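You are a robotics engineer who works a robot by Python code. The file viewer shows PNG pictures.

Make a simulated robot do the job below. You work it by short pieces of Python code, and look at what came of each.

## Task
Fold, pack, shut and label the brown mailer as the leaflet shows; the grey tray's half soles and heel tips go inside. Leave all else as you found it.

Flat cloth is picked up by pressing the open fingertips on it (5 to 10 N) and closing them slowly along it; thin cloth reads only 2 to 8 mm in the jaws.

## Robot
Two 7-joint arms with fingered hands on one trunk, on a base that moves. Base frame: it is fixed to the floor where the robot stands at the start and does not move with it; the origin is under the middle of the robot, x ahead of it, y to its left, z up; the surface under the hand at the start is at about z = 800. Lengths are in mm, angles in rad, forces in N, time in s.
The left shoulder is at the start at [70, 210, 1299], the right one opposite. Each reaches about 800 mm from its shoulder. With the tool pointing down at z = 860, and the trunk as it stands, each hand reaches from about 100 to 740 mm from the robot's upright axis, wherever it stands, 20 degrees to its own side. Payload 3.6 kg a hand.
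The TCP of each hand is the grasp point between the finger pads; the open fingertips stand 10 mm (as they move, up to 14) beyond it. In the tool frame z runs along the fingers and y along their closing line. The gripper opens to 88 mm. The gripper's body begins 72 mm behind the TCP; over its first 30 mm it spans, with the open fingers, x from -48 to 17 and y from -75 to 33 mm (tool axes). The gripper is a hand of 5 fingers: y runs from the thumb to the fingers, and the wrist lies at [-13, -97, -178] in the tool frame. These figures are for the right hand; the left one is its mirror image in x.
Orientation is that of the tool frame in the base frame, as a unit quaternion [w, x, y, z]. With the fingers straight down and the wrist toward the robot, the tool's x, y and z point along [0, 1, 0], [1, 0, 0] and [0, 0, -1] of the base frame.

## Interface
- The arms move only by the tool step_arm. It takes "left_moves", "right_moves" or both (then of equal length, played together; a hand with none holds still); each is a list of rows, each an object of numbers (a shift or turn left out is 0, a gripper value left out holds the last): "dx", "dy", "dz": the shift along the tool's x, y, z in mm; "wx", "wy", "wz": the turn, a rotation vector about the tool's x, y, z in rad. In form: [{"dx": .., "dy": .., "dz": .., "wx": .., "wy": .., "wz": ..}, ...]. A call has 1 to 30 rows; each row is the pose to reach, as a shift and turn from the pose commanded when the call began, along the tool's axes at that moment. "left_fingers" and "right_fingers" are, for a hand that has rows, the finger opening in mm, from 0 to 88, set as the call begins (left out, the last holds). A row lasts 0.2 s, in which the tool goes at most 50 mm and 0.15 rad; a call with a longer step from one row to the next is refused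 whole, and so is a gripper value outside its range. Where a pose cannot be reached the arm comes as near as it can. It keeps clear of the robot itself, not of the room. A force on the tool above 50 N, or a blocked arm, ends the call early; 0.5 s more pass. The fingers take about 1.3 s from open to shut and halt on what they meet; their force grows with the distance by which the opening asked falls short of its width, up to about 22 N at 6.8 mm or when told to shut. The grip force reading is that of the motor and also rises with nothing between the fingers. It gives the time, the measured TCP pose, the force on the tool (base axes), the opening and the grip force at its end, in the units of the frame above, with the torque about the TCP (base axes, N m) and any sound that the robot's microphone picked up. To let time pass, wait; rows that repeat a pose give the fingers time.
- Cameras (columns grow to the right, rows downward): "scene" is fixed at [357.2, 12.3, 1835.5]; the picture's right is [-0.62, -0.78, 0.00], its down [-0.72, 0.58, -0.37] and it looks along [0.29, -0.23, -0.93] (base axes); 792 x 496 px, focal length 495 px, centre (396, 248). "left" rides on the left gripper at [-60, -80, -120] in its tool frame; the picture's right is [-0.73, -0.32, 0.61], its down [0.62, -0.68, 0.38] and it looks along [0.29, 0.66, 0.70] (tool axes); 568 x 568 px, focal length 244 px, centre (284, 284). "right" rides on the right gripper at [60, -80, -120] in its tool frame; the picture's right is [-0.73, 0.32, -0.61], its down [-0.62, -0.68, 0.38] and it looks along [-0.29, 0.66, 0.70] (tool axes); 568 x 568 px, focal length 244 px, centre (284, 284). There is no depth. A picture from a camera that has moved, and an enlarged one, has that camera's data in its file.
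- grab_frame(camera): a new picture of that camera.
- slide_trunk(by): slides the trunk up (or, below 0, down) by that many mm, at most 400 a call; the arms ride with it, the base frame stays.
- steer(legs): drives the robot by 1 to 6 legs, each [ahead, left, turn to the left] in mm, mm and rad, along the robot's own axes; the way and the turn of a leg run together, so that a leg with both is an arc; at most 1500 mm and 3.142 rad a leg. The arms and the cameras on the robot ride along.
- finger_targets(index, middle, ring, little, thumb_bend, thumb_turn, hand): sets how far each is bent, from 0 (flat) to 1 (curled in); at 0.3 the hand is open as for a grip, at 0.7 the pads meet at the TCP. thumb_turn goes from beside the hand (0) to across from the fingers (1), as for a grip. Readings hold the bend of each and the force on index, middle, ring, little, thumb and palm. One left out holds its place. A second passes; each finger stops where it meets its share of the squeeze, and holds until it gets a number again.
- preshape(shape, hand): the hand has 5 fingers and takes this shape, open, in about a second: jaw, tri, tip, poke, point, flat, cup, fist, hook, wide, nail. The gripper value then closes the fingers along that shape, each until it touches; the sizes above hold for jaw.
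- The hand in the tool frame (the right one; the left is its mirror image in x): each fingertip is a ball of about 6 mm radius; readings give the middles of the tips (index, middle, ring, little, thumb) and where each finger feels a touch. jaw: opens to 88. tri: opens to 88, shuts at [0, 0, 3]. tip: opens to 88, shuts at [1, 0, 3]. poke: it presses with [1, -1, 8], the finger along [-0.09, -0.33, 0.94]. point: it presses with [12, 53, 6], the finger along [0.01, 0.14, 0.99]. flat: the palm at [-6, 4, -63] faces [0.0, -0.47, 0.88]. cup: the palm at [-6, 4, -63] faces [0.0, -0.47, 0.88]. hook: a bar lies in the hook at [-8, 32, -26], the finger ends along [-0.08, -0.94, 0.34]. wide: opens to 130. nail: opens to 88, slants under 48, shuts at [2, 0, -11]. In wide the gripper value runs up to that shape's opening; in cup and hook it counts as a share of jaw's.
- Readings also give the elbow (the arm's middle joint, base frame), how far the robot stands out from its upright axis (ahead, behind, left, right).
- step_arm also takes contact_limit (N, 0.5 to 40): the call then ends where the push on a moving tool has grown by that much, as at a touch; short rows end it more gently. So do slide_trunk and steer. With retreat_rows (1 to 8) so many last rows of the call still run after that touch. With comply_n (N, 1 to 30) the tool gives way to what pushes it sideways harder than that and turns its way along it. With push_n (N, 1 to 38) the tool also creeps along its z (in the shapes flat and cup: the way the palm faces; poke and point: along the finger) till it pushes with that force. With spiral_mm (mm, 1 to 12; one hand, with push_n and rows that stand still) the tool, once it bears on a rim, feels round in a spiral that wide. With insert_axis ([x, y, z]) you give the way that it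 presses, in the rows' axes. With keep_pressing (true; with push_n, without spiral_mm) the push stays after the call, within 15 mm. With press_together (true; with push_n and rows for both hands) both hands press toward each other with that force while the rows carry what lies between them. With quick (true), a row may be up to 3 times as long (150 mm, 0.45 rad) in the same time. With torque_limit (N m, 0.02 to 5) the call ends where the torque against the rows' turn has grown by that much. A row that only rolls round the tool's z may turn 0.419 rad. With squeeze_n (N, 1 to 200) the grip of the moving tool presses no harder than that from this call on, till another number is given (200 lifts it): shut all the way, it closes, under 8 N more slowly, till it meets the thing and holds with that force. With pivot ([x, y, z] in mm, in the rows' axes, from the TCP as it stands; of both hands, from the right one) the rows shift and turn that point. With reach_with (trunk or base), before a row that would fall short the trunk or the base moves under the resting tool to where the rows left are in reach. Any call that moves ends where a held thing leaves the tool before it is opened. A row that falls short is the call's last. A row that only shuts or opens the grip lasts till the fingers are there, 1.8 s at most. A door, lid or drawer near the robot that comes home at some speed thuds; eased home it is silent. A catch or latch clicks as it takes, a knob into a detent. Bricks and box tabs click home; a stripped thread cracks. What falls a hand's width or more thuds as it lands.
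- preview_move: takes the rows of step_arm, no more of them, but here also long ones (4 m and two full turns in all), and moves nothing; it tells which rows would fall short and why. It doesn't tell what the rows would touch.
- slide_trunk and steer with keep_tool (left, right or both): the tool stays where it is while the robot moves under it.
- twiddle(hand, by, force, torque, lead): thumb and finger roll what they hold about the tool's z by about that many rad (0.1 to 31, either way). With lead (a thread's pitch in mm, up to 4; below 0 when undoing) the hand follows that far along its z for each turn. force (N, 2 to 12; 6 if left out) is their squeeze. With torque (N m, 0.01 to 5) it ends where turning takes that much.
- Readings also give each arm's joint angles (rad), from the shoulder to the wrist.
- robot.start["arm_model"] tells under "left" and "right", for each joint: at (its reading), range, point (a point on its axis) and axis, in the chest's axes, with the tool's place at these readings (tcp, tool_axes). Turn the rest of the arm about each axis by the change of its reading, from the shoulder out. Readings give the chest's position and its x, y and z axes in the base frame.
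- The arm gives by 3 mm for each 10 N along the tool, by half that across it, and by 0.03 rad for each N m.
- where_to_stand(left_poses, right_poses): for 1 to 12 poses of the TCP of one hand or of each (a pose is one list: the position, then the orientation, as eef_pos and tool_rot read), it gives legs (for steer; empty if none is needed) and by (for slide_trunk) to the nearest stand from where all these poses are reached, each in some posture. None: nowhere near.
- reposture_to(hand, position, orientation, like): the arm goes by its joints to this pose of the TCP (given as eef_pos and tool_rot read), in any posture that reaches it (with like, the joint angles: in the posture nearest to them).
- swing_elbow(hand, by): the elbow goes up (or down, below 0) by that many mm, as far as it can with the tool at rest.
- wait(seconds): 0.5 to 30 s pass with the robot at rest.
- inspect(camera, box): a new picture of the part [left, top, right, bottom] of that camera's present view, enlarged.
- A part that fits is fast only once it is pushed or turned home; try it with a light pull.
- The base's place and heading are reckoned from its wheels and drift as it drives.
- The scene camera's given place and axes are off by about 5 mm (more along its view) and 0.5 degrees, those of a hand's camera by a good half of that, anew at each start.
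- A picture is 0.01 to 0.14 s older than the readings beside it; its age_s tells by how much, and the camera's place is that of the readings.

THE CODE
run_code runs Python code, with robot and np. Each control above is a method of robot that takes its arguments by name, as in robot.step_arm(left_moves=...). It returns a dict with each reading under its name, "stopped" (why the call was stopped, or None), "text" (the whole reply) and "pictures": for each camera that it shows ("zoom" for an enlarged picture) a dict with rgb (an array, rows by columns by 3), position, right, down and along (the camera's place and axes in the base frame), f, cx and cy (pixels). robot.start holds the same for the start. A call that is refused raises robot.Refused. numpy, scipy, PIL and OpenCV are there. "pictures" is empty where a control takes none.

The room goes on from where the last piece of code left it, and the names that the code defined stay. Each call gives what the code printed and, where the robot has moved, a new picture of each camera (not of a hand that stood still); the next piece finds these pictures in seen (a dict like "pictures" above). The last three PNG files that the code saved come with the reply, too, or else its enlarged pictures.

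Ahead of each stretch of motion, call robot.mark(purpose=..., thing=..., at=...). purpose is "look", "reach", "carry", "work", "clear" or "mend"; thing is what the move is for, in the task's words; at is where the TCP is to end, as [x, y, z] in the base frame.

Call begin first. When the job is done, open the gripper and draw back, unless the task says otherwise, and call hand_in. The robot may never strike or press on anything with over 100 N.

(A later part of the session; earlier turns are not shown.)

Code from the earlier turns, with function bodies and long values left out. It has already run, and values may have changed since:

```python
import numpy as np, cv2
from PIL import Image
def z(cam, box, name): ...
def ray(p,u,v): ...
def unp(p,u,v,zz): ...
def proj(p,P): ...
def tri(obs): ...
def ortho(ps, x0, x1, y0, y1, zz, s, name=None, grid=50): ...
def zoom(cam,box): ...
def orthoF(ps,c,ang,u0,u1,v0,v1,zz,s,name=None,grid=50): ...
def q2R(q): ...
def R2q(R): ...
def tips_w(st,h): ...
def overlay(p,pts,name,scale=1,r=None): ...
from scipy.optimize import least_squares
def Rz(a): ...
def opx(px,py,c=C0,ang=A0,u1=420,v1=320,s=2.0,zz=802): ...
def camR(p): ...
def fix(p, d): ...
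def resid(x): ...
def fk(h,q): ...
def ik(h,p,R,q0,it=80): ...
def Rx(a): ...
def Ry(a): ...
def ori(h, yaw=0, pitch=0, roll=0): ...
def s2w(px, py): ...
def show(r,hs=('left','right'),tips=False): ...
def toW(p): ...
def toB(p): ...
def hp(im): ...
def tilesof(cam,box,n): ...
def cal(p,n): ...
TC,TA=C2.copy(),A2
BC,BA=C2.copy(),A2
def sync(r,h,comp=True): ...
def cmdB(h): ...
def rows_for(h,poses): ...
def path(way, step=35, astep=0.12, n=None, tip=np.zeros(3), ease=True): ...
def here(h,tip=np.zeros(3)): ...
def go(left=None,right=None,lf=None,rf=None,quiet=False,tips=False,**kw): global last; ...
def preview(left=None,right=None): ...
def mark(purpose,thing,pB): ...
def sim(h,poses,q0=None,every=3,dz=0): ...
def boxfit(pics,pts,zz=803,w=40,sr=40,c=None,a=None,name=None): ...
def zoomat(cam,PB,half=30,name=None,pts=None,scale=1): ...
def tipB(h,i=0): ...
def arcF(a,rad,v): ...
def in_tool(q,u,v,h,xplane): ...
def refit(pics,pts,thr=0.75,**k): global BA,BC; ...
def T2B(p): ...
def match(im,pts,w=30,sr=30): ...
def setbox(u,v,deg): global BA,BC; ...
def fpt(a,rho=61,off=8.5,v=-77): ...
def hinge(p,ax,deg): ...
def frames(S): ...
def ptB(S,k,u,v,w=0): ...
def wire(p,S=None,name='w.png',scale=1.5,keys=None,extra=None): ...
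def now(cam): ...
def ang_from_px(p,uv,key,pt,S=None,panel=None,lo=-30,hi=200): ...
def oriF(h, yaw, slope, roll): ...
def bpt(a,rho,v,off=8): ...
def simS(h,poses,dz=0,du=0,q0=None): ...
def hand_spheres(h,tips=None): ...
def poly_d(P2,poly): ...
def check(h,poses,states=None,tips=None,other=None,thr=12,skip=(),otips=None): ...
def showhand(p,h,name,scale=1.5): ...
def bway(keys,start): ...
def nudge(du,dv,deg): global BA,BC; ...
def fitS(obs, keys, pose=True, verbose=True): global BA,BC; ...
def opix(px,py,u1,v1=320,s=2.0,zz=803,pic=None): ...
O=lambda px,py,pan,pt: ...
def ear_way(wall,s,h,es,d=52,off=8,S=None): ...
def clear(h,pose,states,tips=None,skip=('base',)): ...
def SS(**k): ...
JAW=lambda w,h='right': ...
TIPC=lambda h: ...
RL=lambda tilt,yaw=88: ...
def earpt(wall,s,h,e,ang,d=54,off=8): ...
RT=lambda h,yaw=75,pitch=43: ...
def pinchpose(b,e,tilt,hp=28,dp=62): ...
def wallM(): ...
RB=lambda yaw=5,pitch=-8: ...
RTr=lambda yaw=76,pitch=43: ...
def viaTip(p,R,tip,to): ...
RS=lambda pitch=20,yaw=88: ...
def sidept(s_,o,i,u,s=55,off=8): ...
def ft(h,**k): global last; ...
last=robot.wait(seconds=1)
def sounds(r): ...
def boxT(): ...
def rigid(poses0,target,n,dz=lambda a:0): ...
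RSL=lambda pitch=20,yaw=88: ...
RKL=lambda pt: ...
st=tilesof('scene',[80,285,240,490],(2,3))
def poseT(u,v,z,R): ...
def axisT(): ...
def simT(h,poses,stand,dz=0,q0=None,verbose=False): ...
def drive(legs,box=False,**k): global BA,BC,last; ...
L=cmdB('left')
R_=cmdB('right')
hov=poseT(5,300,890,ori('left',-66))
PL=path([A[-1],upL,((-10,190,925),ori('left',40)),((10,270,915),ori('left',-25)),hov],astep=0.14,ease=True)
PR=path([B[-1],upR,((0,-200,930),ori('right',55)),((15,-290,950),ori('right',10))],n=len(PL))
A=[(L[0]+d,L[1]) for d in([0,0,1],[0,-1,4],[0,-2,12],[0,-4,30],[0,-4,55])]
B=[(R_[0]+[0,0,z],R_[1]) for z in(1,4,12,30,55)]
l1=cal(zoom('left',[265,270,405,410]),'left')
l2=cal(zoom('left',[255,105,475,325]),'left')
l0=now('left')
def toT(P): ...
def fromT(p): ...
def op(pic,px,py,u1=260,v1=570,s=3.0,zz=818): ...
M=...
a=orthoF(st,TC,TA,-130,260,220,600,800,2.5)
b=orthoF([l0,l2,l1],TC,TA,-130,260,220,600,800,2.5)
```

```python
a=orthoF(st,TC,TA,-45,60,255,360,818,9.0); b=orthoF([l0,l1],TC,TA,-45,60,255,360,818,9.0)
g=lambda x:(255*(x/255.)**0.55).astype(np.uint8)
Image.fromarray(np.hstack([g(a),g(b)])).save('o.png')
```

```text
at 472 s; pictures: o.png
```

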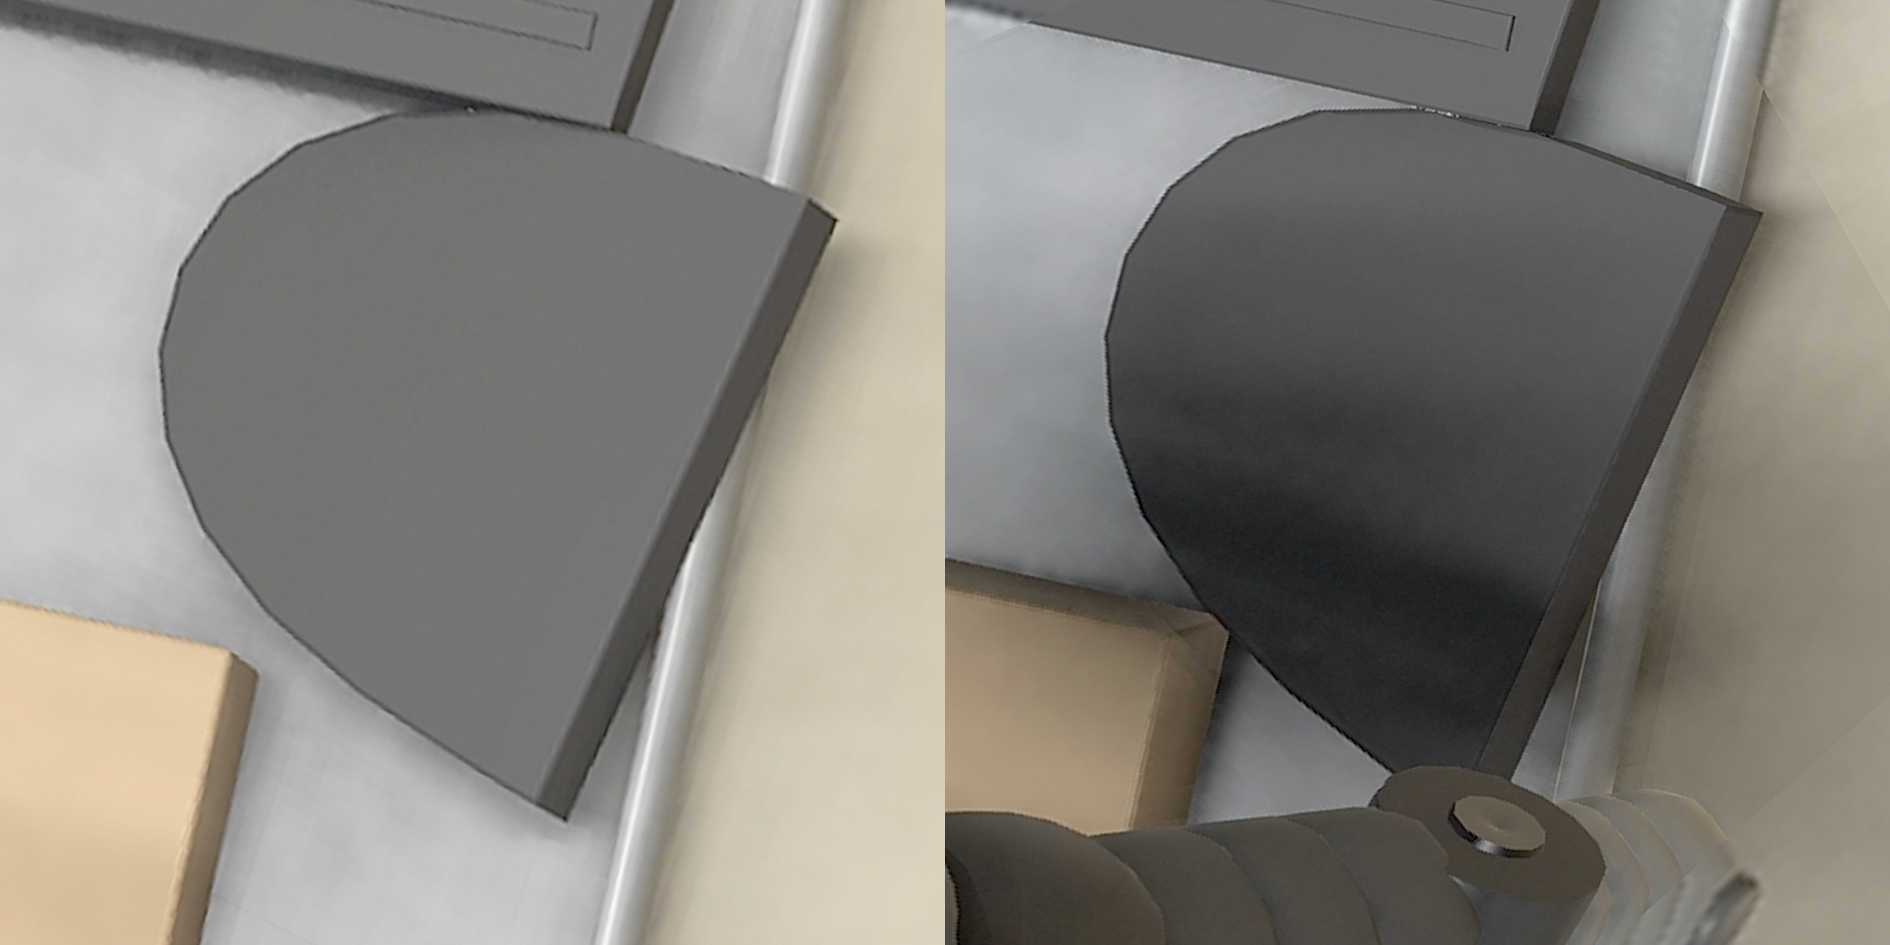

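```python
o9=lambda pic,px,py: op(pic,px,py,60,360,9.0)
N={'h1':((160,350),(160,338)),'h2':((180,270),(180,257)),'h3':((228,197),(225,187)),'h4':((300,145),(287,137)),'h5':((203,525),(197,514)),'hb top':((806,200),(780,205)),'hb bot':((837,220),(817,213)),
'Rs heelR top':((612,127),(585,130)),'Rs heelR bot':((628,131),(610,135)),'rib':((592,48),(565,50)),'blk top':((232,653),(218,640)),'blk bot':((257,677),(285,628))}
OB={k:(o9(st[0],*a),o9(l0,*b)) for k,(a,b) in N.items()}
for k in('Ls heel R','Ls heel L','Rs heel L','block FL','Rs toe','Ls toe','tray FL','tray FR'): OB[k]=(op(st[0],*M[k][0]),op(l0,*M[k][1]))
def triD(o,d):
    p=dict(o[0][0]); p['position']=p['position']+Rz(TA)@[d[0],d[1],0]
    X,e=tri([(p,o[0][1],o[0][2]),o[1]]); return toT(X),e[0]*2
def res(x):
    R={k:triD(o,x) for k,o in OB.items()}
    r=[R[k][1] for k in R if k not in('Rs toe','Ls toe','tray FL','tray FR')]
    r+=[(R[k][0][2]-x[2])*w for k,w in(('Ls heel R',.7),('Ls heel L',1),('Rs heel L',.6),('Rs heelR top',.3),('rib',.3))]+[(R['blk bot'][0][2]-802)*0.5]
    return r
s=least_squares(res,[0,1,820]); print(s.x)
for k,o in OB.items(): X,e=triD(o,s.x); print(k,X.round(1),round(e,1))
```

```text
[ -0.349   2.618 820.036]
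h1 [ 22.4 346.9 811.8] 0.1
h2 [ 31.6 344.9 811.3] 0.2
h3 [ 39.6 339.4 811.8] 0.2
h4 [ 45.  330.8 813.8] 0.5
h5 [  2.4 341.5 813.4] 0.2
hb top [ 37.1 272.8 819.2] 0.1
hb bot [ 36.6 270.9 813.1] 0.1
Rs heelR top [ 45.4 294.4 818.9] 0.2
Rs heelR bot [ 45.3 293.  816.7] 0.5
rib [ 54.2 296.7 818.9] 0.3
blk top [-11.9 338.2 814.4] 0.4
blk bot [-12.4 338.6 803.3] 0.6
Ls heel R [ 71.7 413.1 820.2] 0.2
Ls heel L [ 90.5 501.1 820.3] 0.6
Rs heel L [ 64.2 382.4 819.6] 0.2
block FL [ -4.1 373.6 812.3] 0.3
Rs toe [188.3 323.  821. ] 0.0
Ls toe [211.4 425.7 820.4] 0.3
tray FL [242.9 483.1 813.6] 0.4
tray FR [192.7 248.1 813.3] 0.7
at 472 s; pictures: none, as the robot has not moved
```

```python
DT=s.x[:2]
gp=poseT(24.3,313.3,816.5,ori('left',-66,-7))
pre=(gp[0]+[0,0,9],gp[1])
P=path([here('left'),(gp[0]+[-2,0,35],gp[1]),pre],step=16)
simS('left',P+[gp]); preview(left=P+[gp])
check('left',P+[gp],tips=JAW(80,'left'))
tp=[toW(gp[0]+gp[1]@t) for t in JAW(80,'left')]
print([toT(t).round(1) for t in tp]); print(last['left_fingertips'])
overlay(l1,tp,'a.png',1.5,6)
```

```text
left dz 0 du 0 err [0. 0.] min [ 1.05  0.78 -2.22  1.64  0.67 -1.41  2.3 ] max [ 1.48  0.86 -1.78  1.88  0.83 -1.36  2.55]
every row is in reach
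left fingertips at the last pose, as now bent (base frame): [[725.0, 295.0, 808.0], [715.0, 304.0, 807.0], [704.0, 313.0, 809.0], [693.0, 320.0, 827.0], [664.0, 220.0, 822.0]]
left 7 rows: {'table': (1.6, 6, 'index tip'), 'tray': (-24.4, 6, 'index tip')}
[array([ 47.3, 352.6, 807.9]), array([ 34.5, 358.3, 807.9]), array([ 21.9, 364.4, 810.9]), array([  9.8, 369.2, 823. ]), array([  5.6, 271.4, 820.1])]
[[-5.5, 47.9, 3.0], [8.6, 49.8, 3.4], [23.3, 49.8, 1.5], [35.9, 46.7, -16.2], [0.5, -49.8, 1.0]]
at 472 s; pictures: scene, a.png
```

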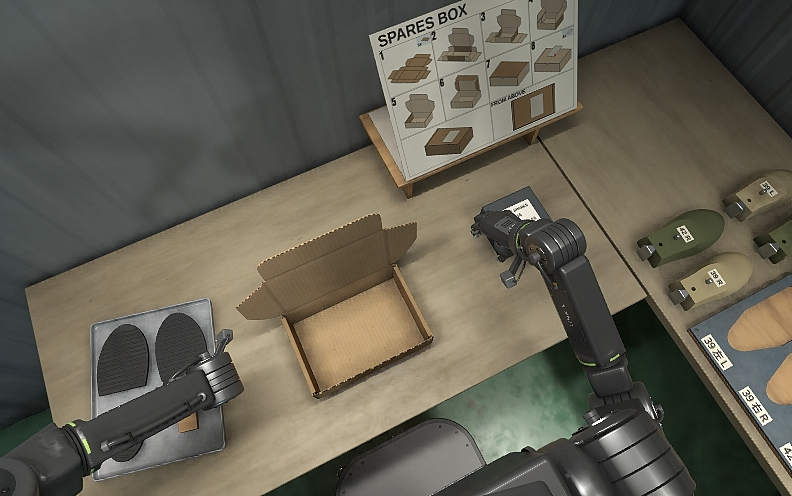

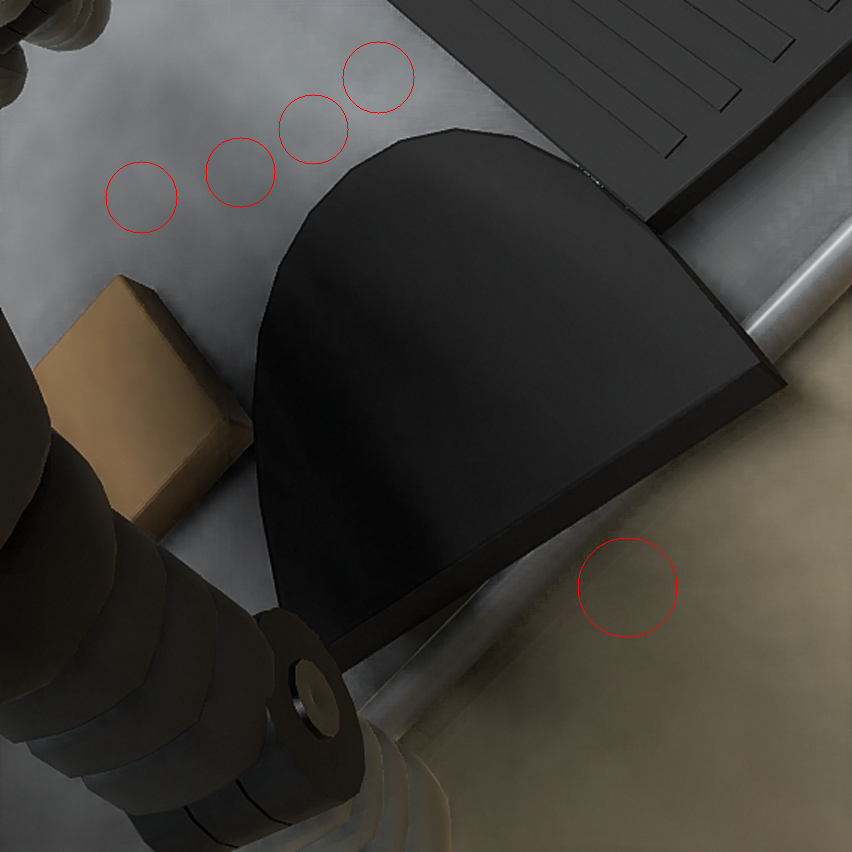

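```python
gp=poseT(24.3,313.3,815.2,ori('left',-66,-5.5))
pre=(gp[0]+[0,0,8],gp[1])
P=path([here('left'),(gp[0]+[-2,0,35],gp[1]),pre],step=18)
mark('reach','heel tip',gp[0])
r=go(P,lf=80,quiet=True); 
print(toT(r['left_eef_pos']).round(1),r['left_ft_force'])
r=go([(gp[0]+[0,0,z],gp[1]) for z in(5,3,1.5,0,-1,-2)],contact_limit=2,quiet=True); show(r,('left',))
print(toT(r['left_eef_pos']).round(1),[toT(t).round(1) for t in tips_w(r,'left')])
q=cal(zoom('left',[220,220,440,440]),'left'); Image.fromarray(g(cv2.resize(q['rgb'],None,fx=1.6,fy=1.6))).save('a.png')
```

```text
[ 23.2 314.2 822.7] [0.5, -0.6, 0.5]
t=475.3 stopped=stopped in row 4 (left hand): the force on the tool changed by as much as was asked; the commanded pose now lies on the row's line, as far along as the tool got
 left: pB=[ 44.1 327.1 818.9] fB=[-0.7 -0.9 -0.7] w=77.8 ff=[0.0, 0.0, 0.1, 0.1, 0.1, 0.0] q=[ 1.36  0.72 -2.24  1.66  0.83 -1.2   2.51]
  left joints allow a turn about the tool's z of: [3.491, -1.571]
  stopped in row 4 (left hand): the force on the tool changed by as much as was asked; the commanded pose now lies on the row's line, as far along as the tool got
[ 23.5 313.6 818.9] [array([ 47. , 353.1, 811. ]), array([ 33.4, 359.6, 810.9]), array([ 21.2, 365.5, 813. ]), array([  9. , 369.7, 828.1]), array([  4.6, 270.6, 821.7])]
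at 475 s; pictures: scene, left, a.png
```

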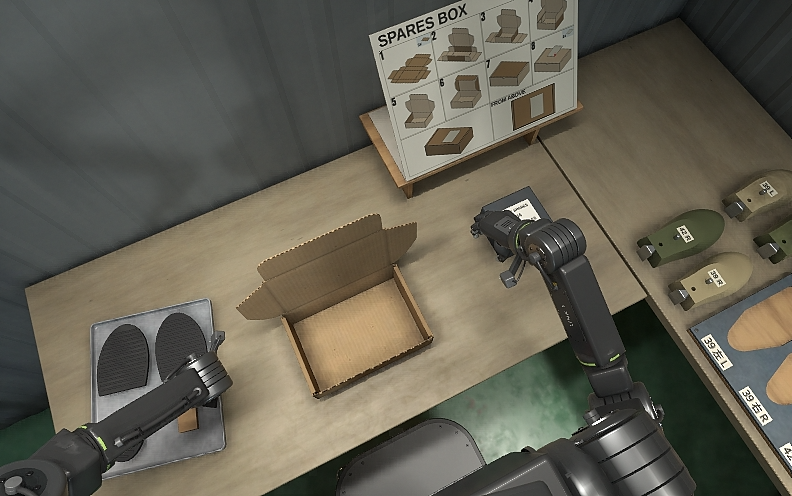

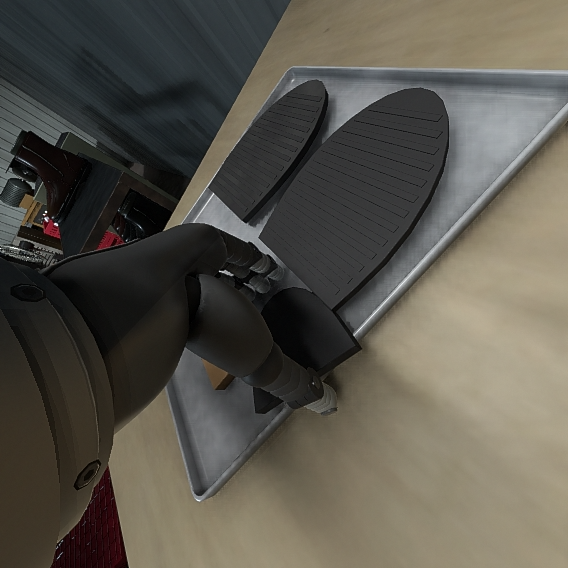

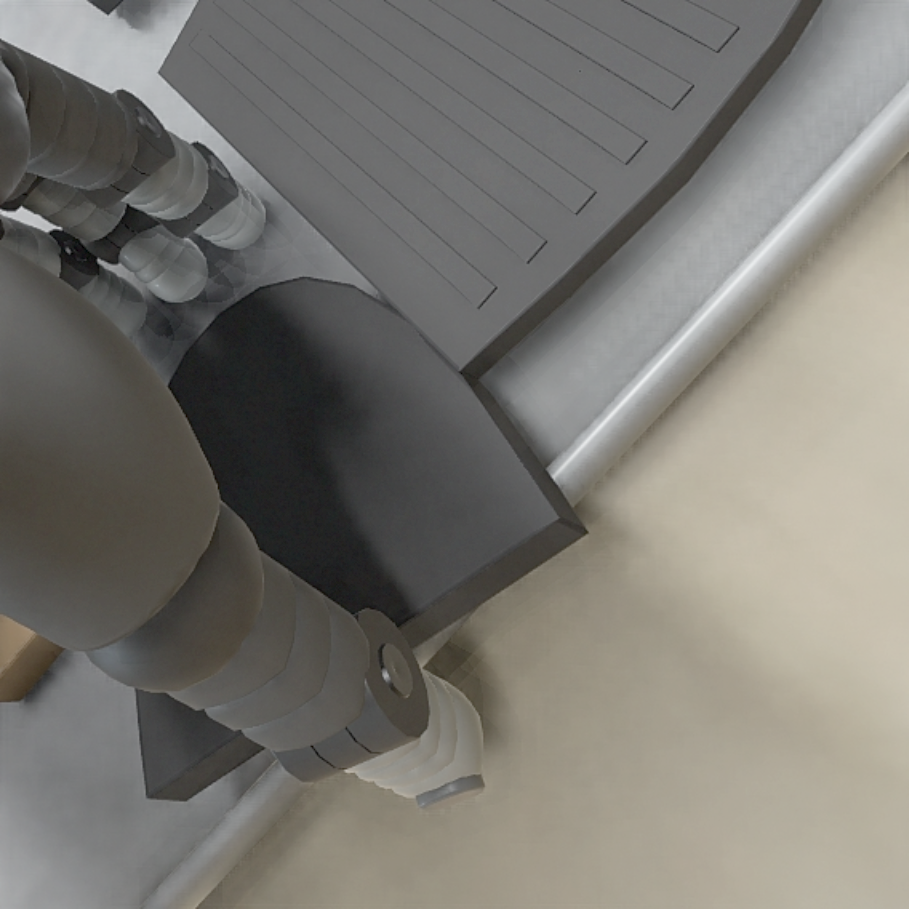

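```python
l3=q
for k,a,b in[('hb top',(l1,1015,483),(560,518)),('hb bot',(l1,1049,513),(588,533)),('Rs R top',(l1,862,293),(461,370)),('Rs R bot',(l1,880,314),(478,379)),('v1',(l1,608,171),(302,277)),('v2',(l1,533,187),(258,287)),('v3',(l1,690,183),(350,286)),('Rs L top',(l2,287,769),(160,74)),('Ls R bot',(l2,222,711),(108,14)),('rib',(l1,889,211),(479,308))]:
    X,e=tri([(a[0],a[1]/2,a[2]/2),(l3,b[0]/1.6,b[1]/1.6)]); print(k,toT(X).round(1),round(e[0]*2,1))
```

```text
hb top [ 36.5 270.1 827.4] 1.1
hb bot [ 36.1 269.1 819.7] 1.0
Rs R top [ 45.1 291.2 826.9] 0.8
Rs R bot [ 45.  292.7 818.6] 0.9
v1 [ 44.4 324.5 823.6] 0.7
v2 [ 39.2 333.8 820.4] 0.7
v3 [ 47.  313.1 827. ] 0.9
Rs L top [ 63.2 375.8 826. ] 0.2
Ls R bot [ 70.5 407.9 819.9] 0.0
rib [ 53.1 293.  827.7] 0.9
at 475 s; pictures: none, as the robot has not moved
```

```python
c=cmdB('left')
r=go([(c[0]-[0,0,z],gp[1]) for z in(1,2,3,4,5,6)],contact_limit=4,quiet=True); show(r,('left',))
print(toT(r['left_eef_pos']).round(1),[toT(t).round(1) for t in tips_w(r,'left')])
q=cal(zoom('left',[220,220,440,440]),'left'); Image.fromarray(g(cv2.resize(q['rgb'],None,fx=1.6,fy=1.6))).save('a.png')
```

```text
t=476.7 stopped=stopped in row 5 (left hand): the force on the tool changed by as much as was asked; the commanded pose now lies on the row's line, as far along as the tool got
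 left: pB=[ 46.  326.1 818.1] fB=[-1.3  0.2  2.9] w=78.0 ff=[0.0, 2.9, 0.1, 0.1, 0.0, 0.0] q=[ 1.36  0.71 -2.24  1.66  0.82 -1.22  2.53]
  left_touch: [None, [8.4, 47.1, 10.2], None, None, None]
  left joints allow a turn about the tool's z of: [3.491, -1.571]
  stopped in row 5 (left hand): the force on the tool changed by as much as was asked; the commanded pose now lies on the row's line, as far along as the tool got
[ 25.4 312.7 818.1] [array([ 48.6, 352.4, 810.8]), array([ 36.1, 358.1, 810.5]), array([ 22.7, 364.6, 812.7]), array([ 10.3, 368.6, 827.7]), array([  6.8, 269.5, 820.3])]
at 477 s; pictures: scene, a.png
```

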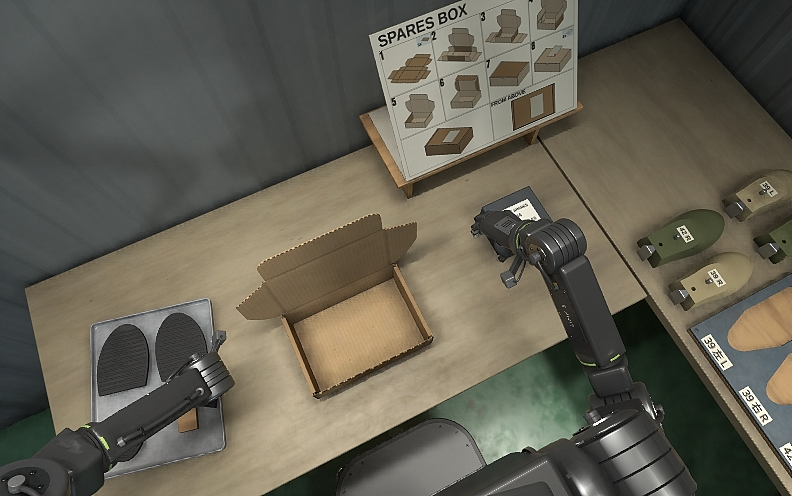

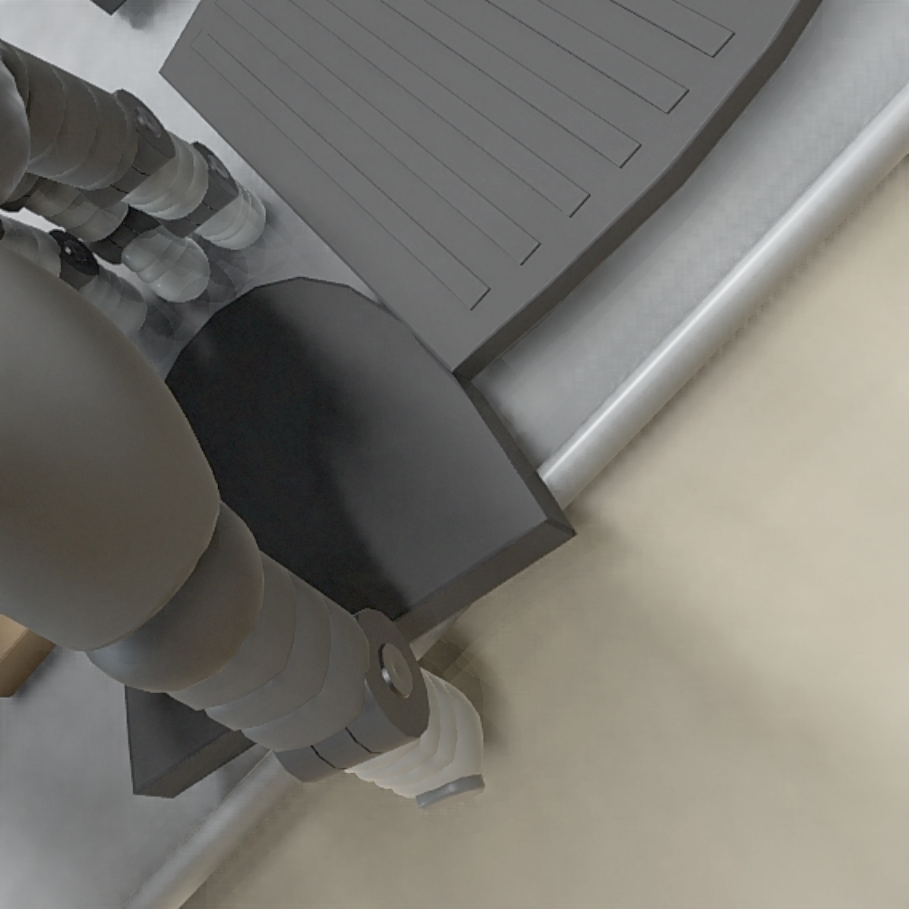

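```python
c=cmdB('left')
r=go([(c[0]+[0,0,0.6],c[1])]*5,lf=0,squeeze_n=10,quiet=True); show(r,('left',))
print(toT(r['left_eef_pos']).round(1),[toT(t).round(1) for t in tips_w(r,'left')])
q=cal(zoom('left',[220,220,440,440]),'left'); Image.fromarray(g(cv2.resize(q['rgb'],None,fx=1.6,fy=1.6))).save('a.png')
```

```text
t=478.9 stopped=None
 left: pB=[ 45.9 326.5 818. ] fB=[-0.7  0.5 -0.3] w=57.4 ff=[5.0, 3.3, 1.0, 0.0, 10.2, 0.1] q=[ 1.36  0.72 -2.24  1.66  0.82 -1.21  2.52]
  left_mean force: [-0.33, -0.29, -0.1]
  left_touch: [[-4.0, 31.9, 3.4], [9.5, 34.2, 2.9], [21.1, 29.5, 4.0], None, [0.2, -31.7, 3.6]]
  right_mean force: [-0.08, -0.18, 0.08]
  left joints allow a turn about the tool's z of: [3.491, -1.571]
[ 25.3 313.1 818. ] [array([ 44.8, 342.5, 811.5]), array([ 31.3, 351.9, 811.4]), array([ 17.6, 352.7, 814.3]), array([  5. , 356.5, 825.9]), array([ 10.5, 279.8, 820. ])]
at 479 s; pictures: scene, left, a.png
```

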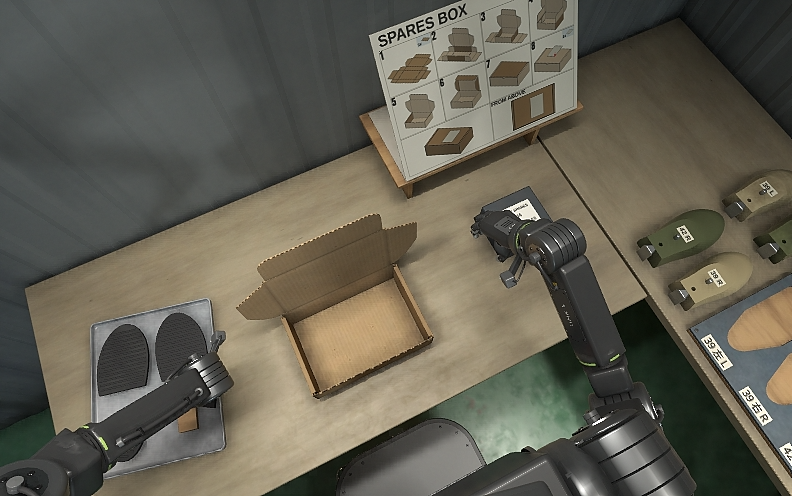

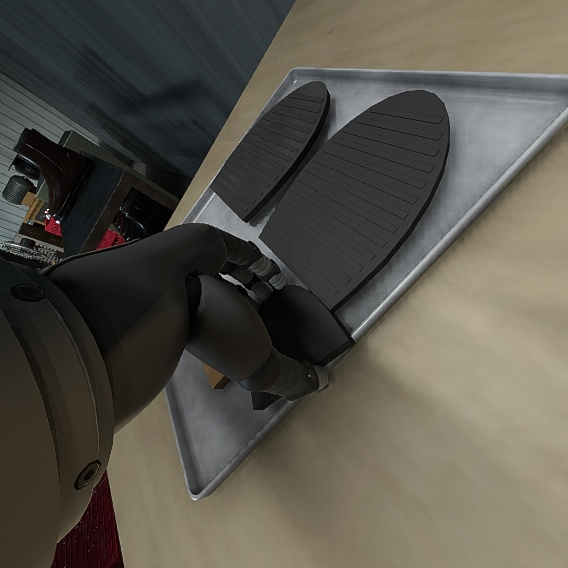

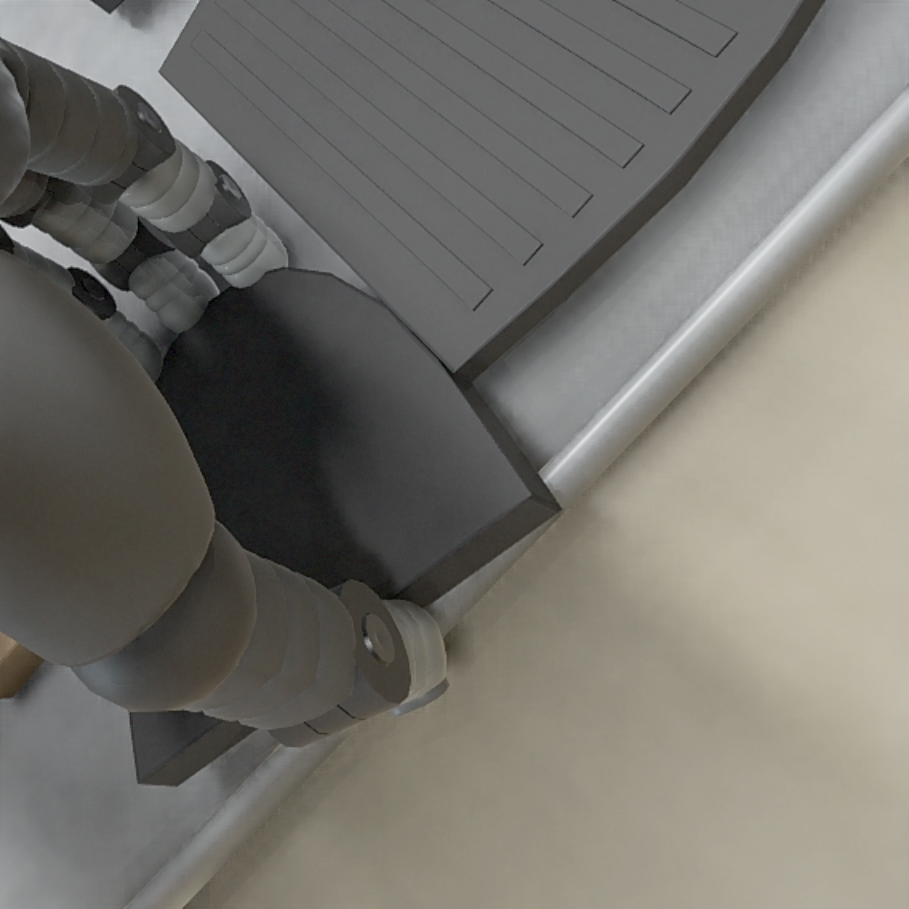

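```python
c=cmdB('left')
pl=(np.array([0,-79,814.3]),ori('left',0,-2))
A=[(c[0]+d,c[1]) for d in([-2,0,1.5],[-5,0,5],[-7,0,14])]
P=A+path([A[-1],(c[0]+[-10,-3,55],c[1]),((15,215,908),ori('left',-45,-4)),((0,60,912),ori('left',-12,-2)),((0,-65,895),pl[1]),((0,-79,850),pl[1]),(pl[0]+[0,0,5],pl[1])],step=32)+[(pl[0]+[0,0,1.5],pl[1]),pl]
check('left',P[4:],tips=JAW(72,'left')); simS('left',P); preview(left=P); print(len(P))
```

```text
left 21 rows: {'table': (3.5, 20, 'index tip'), 'base': (0.5, 20, 'index tip')}
left dz 0 du 0 err [0.05 0.  ] min [ 0.85 -0.06 -2.26  1.38  0.25 -1.41  1.68] max [ 1.57  0.86 -1.72  2.06  0.81 -1.35  2.5 ]
every row is in reach
left fingertips at the last pose, as now bent (base frame): [[596.0, -140.0, 811.0], [602.0, -125.0, 811.0], [600.0, -111.0, 813.0], [602.0, -98.0, 825.0], [528.0, -120.0, 815.0]]
25
at 479 s; pictures: scene
```

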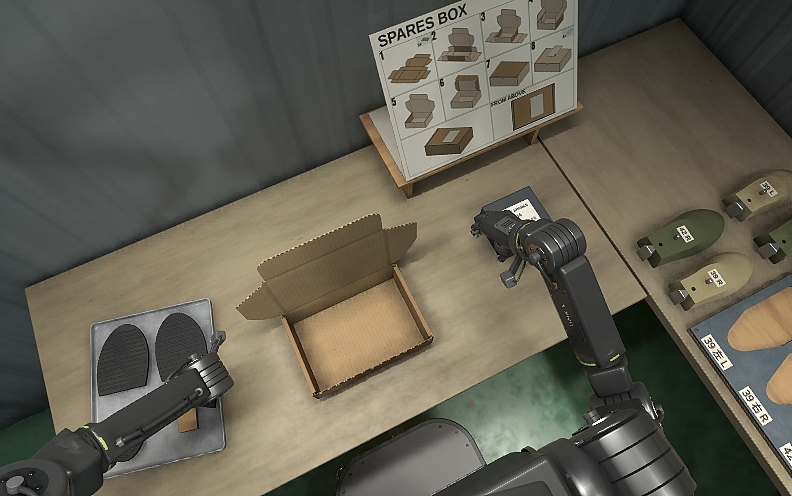

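```python
pl=(np.array([0,-79,814.6]),ori('left',0,1))
P=A+path([A[-1],(c[0]+[-10,-3,55],c[1]),((15,215,908),ori('left',-45,-4)),((0,60,912),ori('left',-12,-1)),((0,-65,895),pl[1]),((0,-79,850),pl[1]),(pl[0]+[0,0,5],pl[1])],step=32)+[(pl[0]+[0,0,1.5],pl[1]),pl]
mark('carry','heel tip',pl[0])
r=go(P,quiet=True); show(r,('left',),tips=True)
```

```text
t=482.3 stopped=stopped in row 16 (left hand): the held thing left the tool; the commanded pose is now the measured one
 left: pB=[ -3.4  92.5 914.3] fB=[0.2 0.1 0. ] w=27.3 ff=[0.1, 0.0, 0.0, 0.1, 0.0, 0.1] q=[ 1.6   0.25 -2.28  2.04  0.74 -1.37  2.43]
   tipsB=[(16.1, 92.8, 910.6), (16.3, 108.7, 910.4), (12.2, 122.4, 912.8), (4.7, 133.0, 924.6), (-20.4, 86.5, 912.8)]
  left joints allow a turn about the tool's z of: [1.571, -1.047]
  stopped in row 16 (left hand): the held thing left the tool; the commanded pose is now the measured one
at 482 s; pictures: scene, left
```

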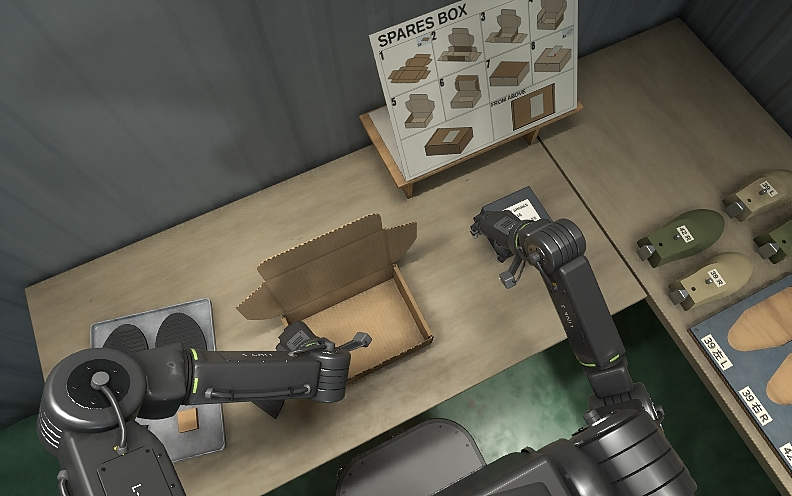

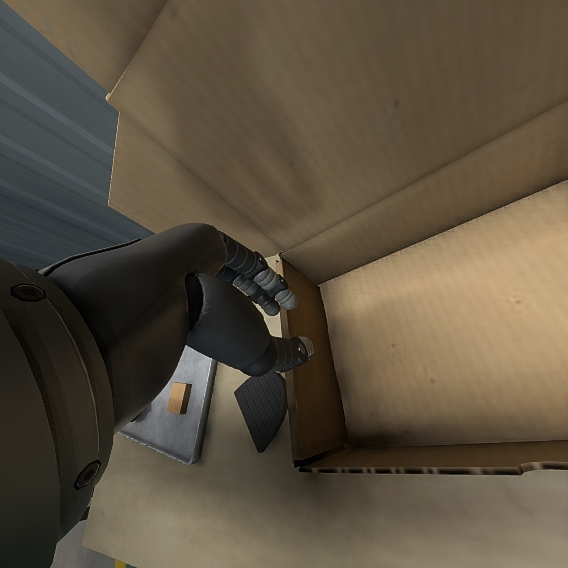

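```python
print(sounds(r)); sync(last,'right')
h1=cal(zoom('left',[205,350,325,470]),'left'); Image.fromarray(g(cv2.resize(h1['rgb'],None,fx=2,fy=2,interpolation=cv2.INTER_CUBIC))).save('a.png')
l4=now('left'); sh=cal(zoom('scene',[235,370,315,430]),'scene')
a=orthoF([l4,h1],BC,BA,-130,30,110,270,807,6.0,None); b=orthoF([sh],BC,BA,-130,30,110,270,807,6.0,None)
Image.fromarray(np.hstack([g(a),g(b)])).save('o.png'); print(toB(l4['position']))
```

```text
['stopped in row 16 (left hand): the held thing left the tool; the commanded pose is now the measured one']
[ -56.541   10.048 1032.344]
at 483 s; pictures: a.png, o.png
```

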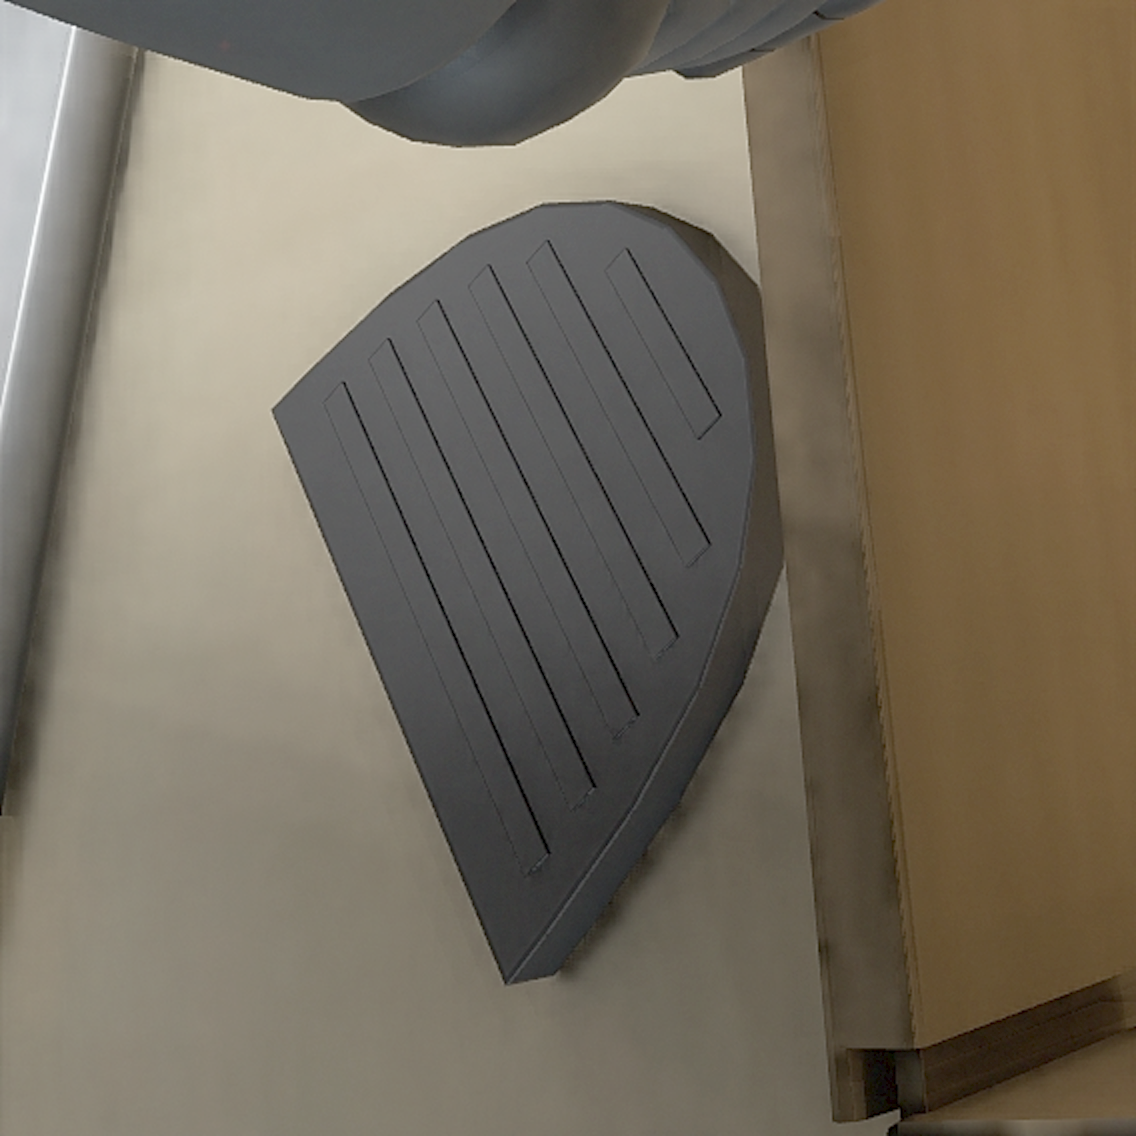

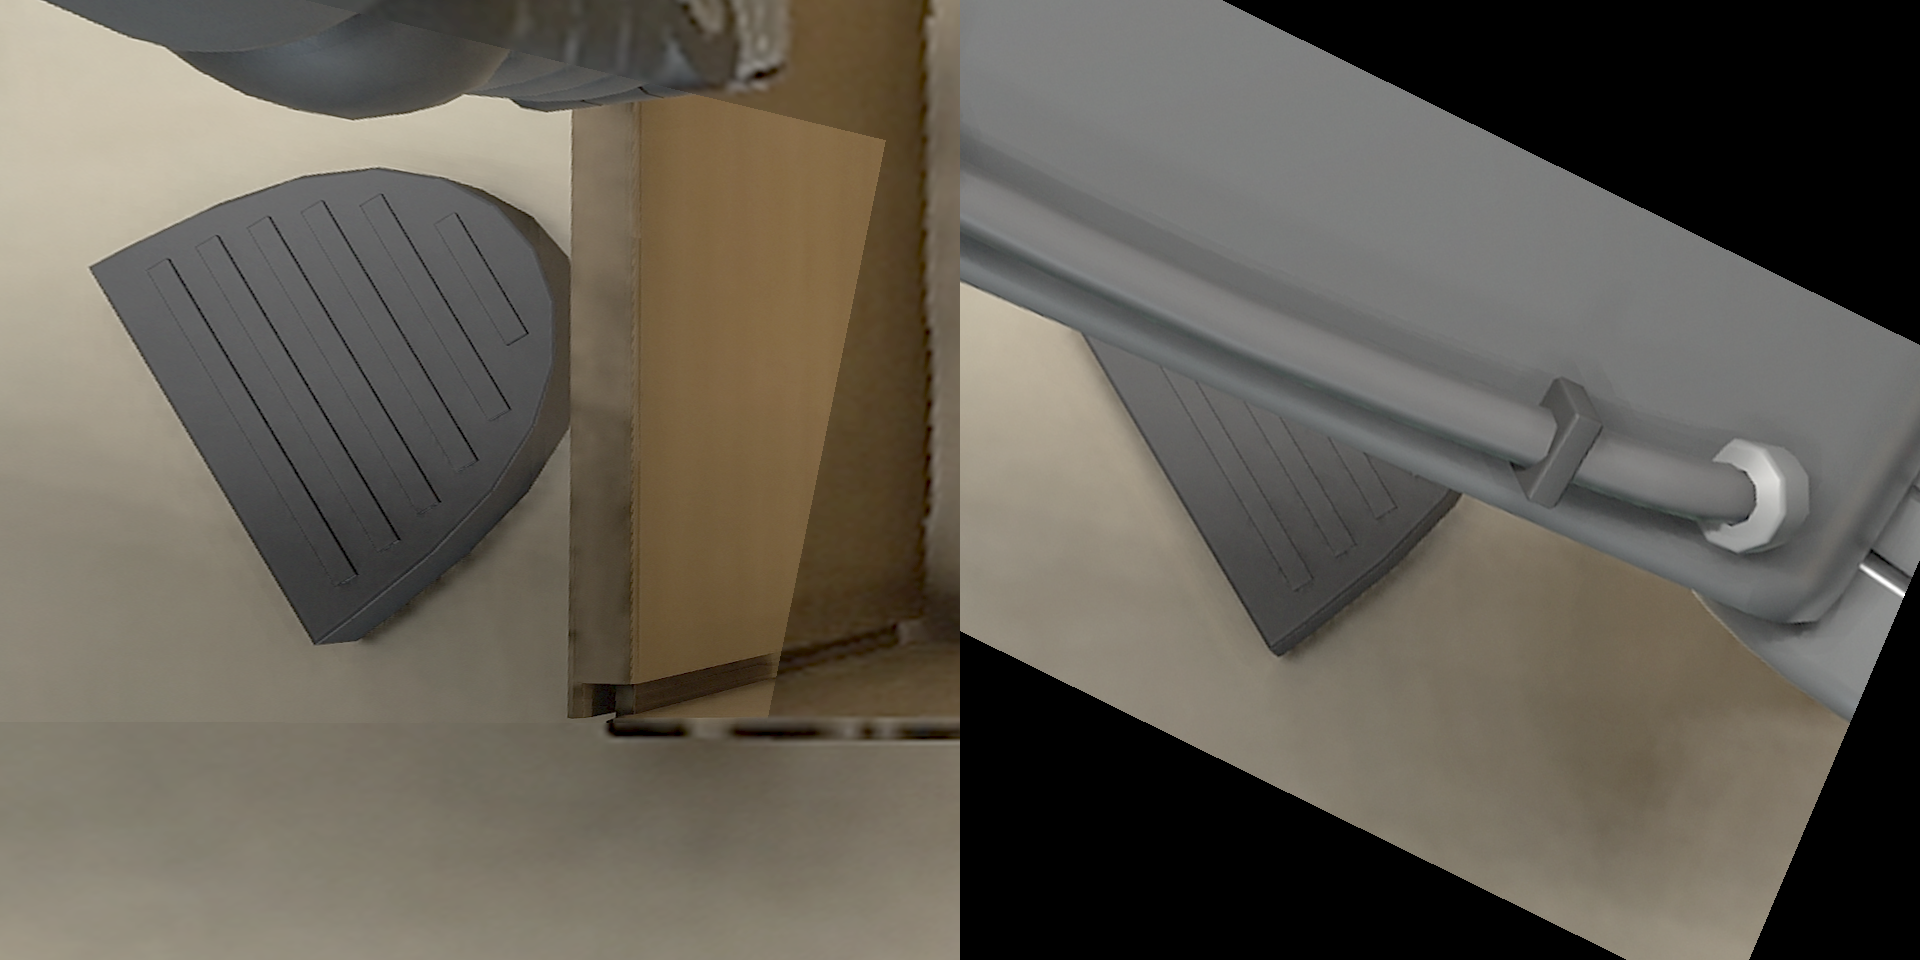

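```python
mid=np.array([-45.9,235.3]); ax=np.array([0.512,-0.859]); ctr=mid+32.5*ax
mark('mend','heel tip',[ctr[0],ctr[1],810])
r=robot.preshape(shape='tri',hand='left'); last=r; print(r['left_fingertips'],r['left_width'])
sync(r,'left')
Rg=ori('left',59.2,0)
gp=(np.r_[ctr,809.5]-Rg@[1.5,0,0],Rg)
P=path([here('left'),((-18,165,905),ori('left',20)),(gp[0]+[0,0,55],ori('left',52)),(gp[0]+[0,0,10],Rg)],step=25,astep=0.14)
check('left',P+[gp],tips=r['left_fingertips']); simS('left',P+[gp]); preview(left=P+[gp]); print(len(P))
```

```text
[[-6.6, 47.8, 2.0], [8.3, 47.1, 3.5], [20.3, -7.1, -43.7], [30.9, -7.2, -48.9], [0.2, -47.3, 2.4]] 82.2
left 15 rows: {'table': (-0.3, 14, 'middle tip')}
left dz 0 du 0 err [0. 0.] min [ 0.51  0.38 -2.19  1.82  0.28 -1.41 -0.25] max [ 1.5   1.1  -1.25  2.21  1.02 -0.52  2.26]
every row is in reach
left fingertips at the last pose, as now bent (base frame): [[604.0, 110.0, 805.0], [618.0, 116.0, 804.0], [613.0, 171.0, 852.0], [623.0, 174.0, 857.0], [580.0, 203.0, 805.0]]
14
at 484 s; pictures: scene, left
```

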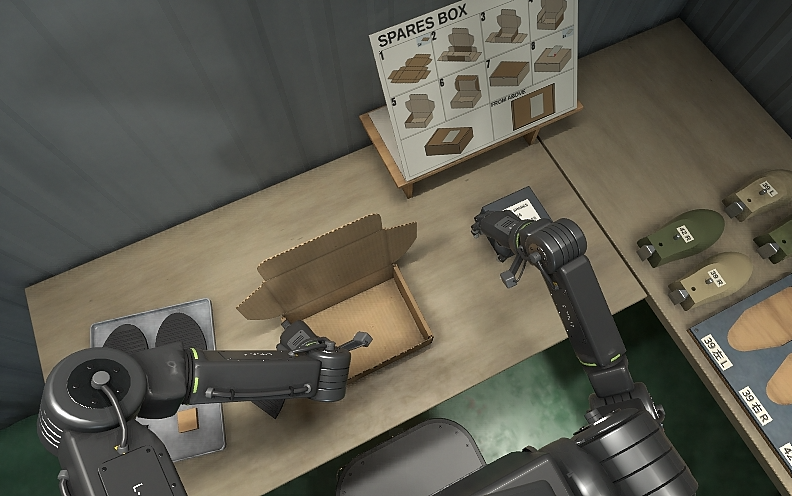

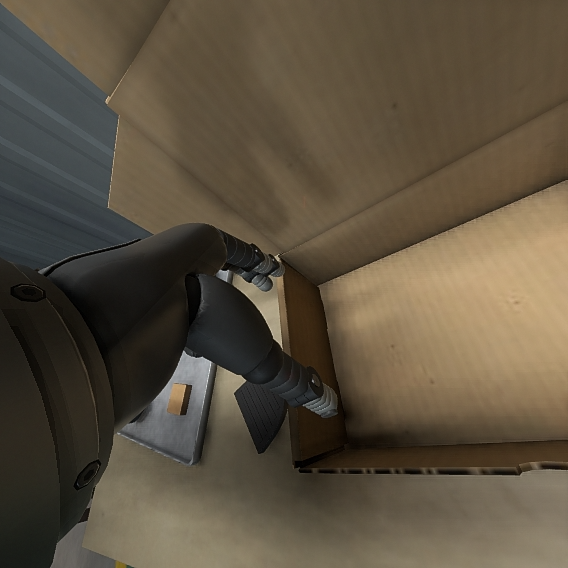

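```python
r=go(P,lf=82,quiet=True); print(toB(r['left_eef_pos']).round(1),P[-1][0].round(1),r['stopped'])
if not r['stopped']:
    r=go([(gp[0]+[0,0,z],gp[1]) for z in(7,4.5,2.5,1,0,-1,-2,-3)],contact_limit=4,quiet=True); show(r,('left',),tips=True)
q=cal(zoom('left',[200,220,420,440]),'left'); Image.fromarray(g(cv2.resize(q['rgb'],None,fx=1.6,fy=1.6))).save('a.png')
```

```text
[-29.4 205.8 817.7] [-30.5 206.6 819.5] None
t=489.3 stopped=stopped in row 7 (left hand): the force on the tool changed by as much as was asked; the commanded pose now lies on the row's line, as far along as the tool got
 left: pB=[-29.5 206.  809.3] fB=[ 0.6 -0.6 -0.2] w=77.8 ff=[0.0, 0.5, 0.0, 0.1, 0.1, 0.0] q=[ 1.34  0.87 -2.35  1.84  0.04 -0.19  1.18]
   tipsB=[(-11.8, 163.3, 806.4), (1.3, 169.6, 806.3), (-15.2, 222.5, 854.7), (-6.0, 228.4, 861.1), (-53.7, 245.8, 807.2)]
  left_touch: [None, [10.6, 48.9, 9.5], None, None, None]
  left joints allow a turn about the tool's z of: [4.887, -1.396]
  stopped in row 7 (left hand): the force on the tool changed by as much as was asked; the commanded pose now lies on the row's line, as far along as the tool got
at 489 s; pictures: scene, left, a.png
```

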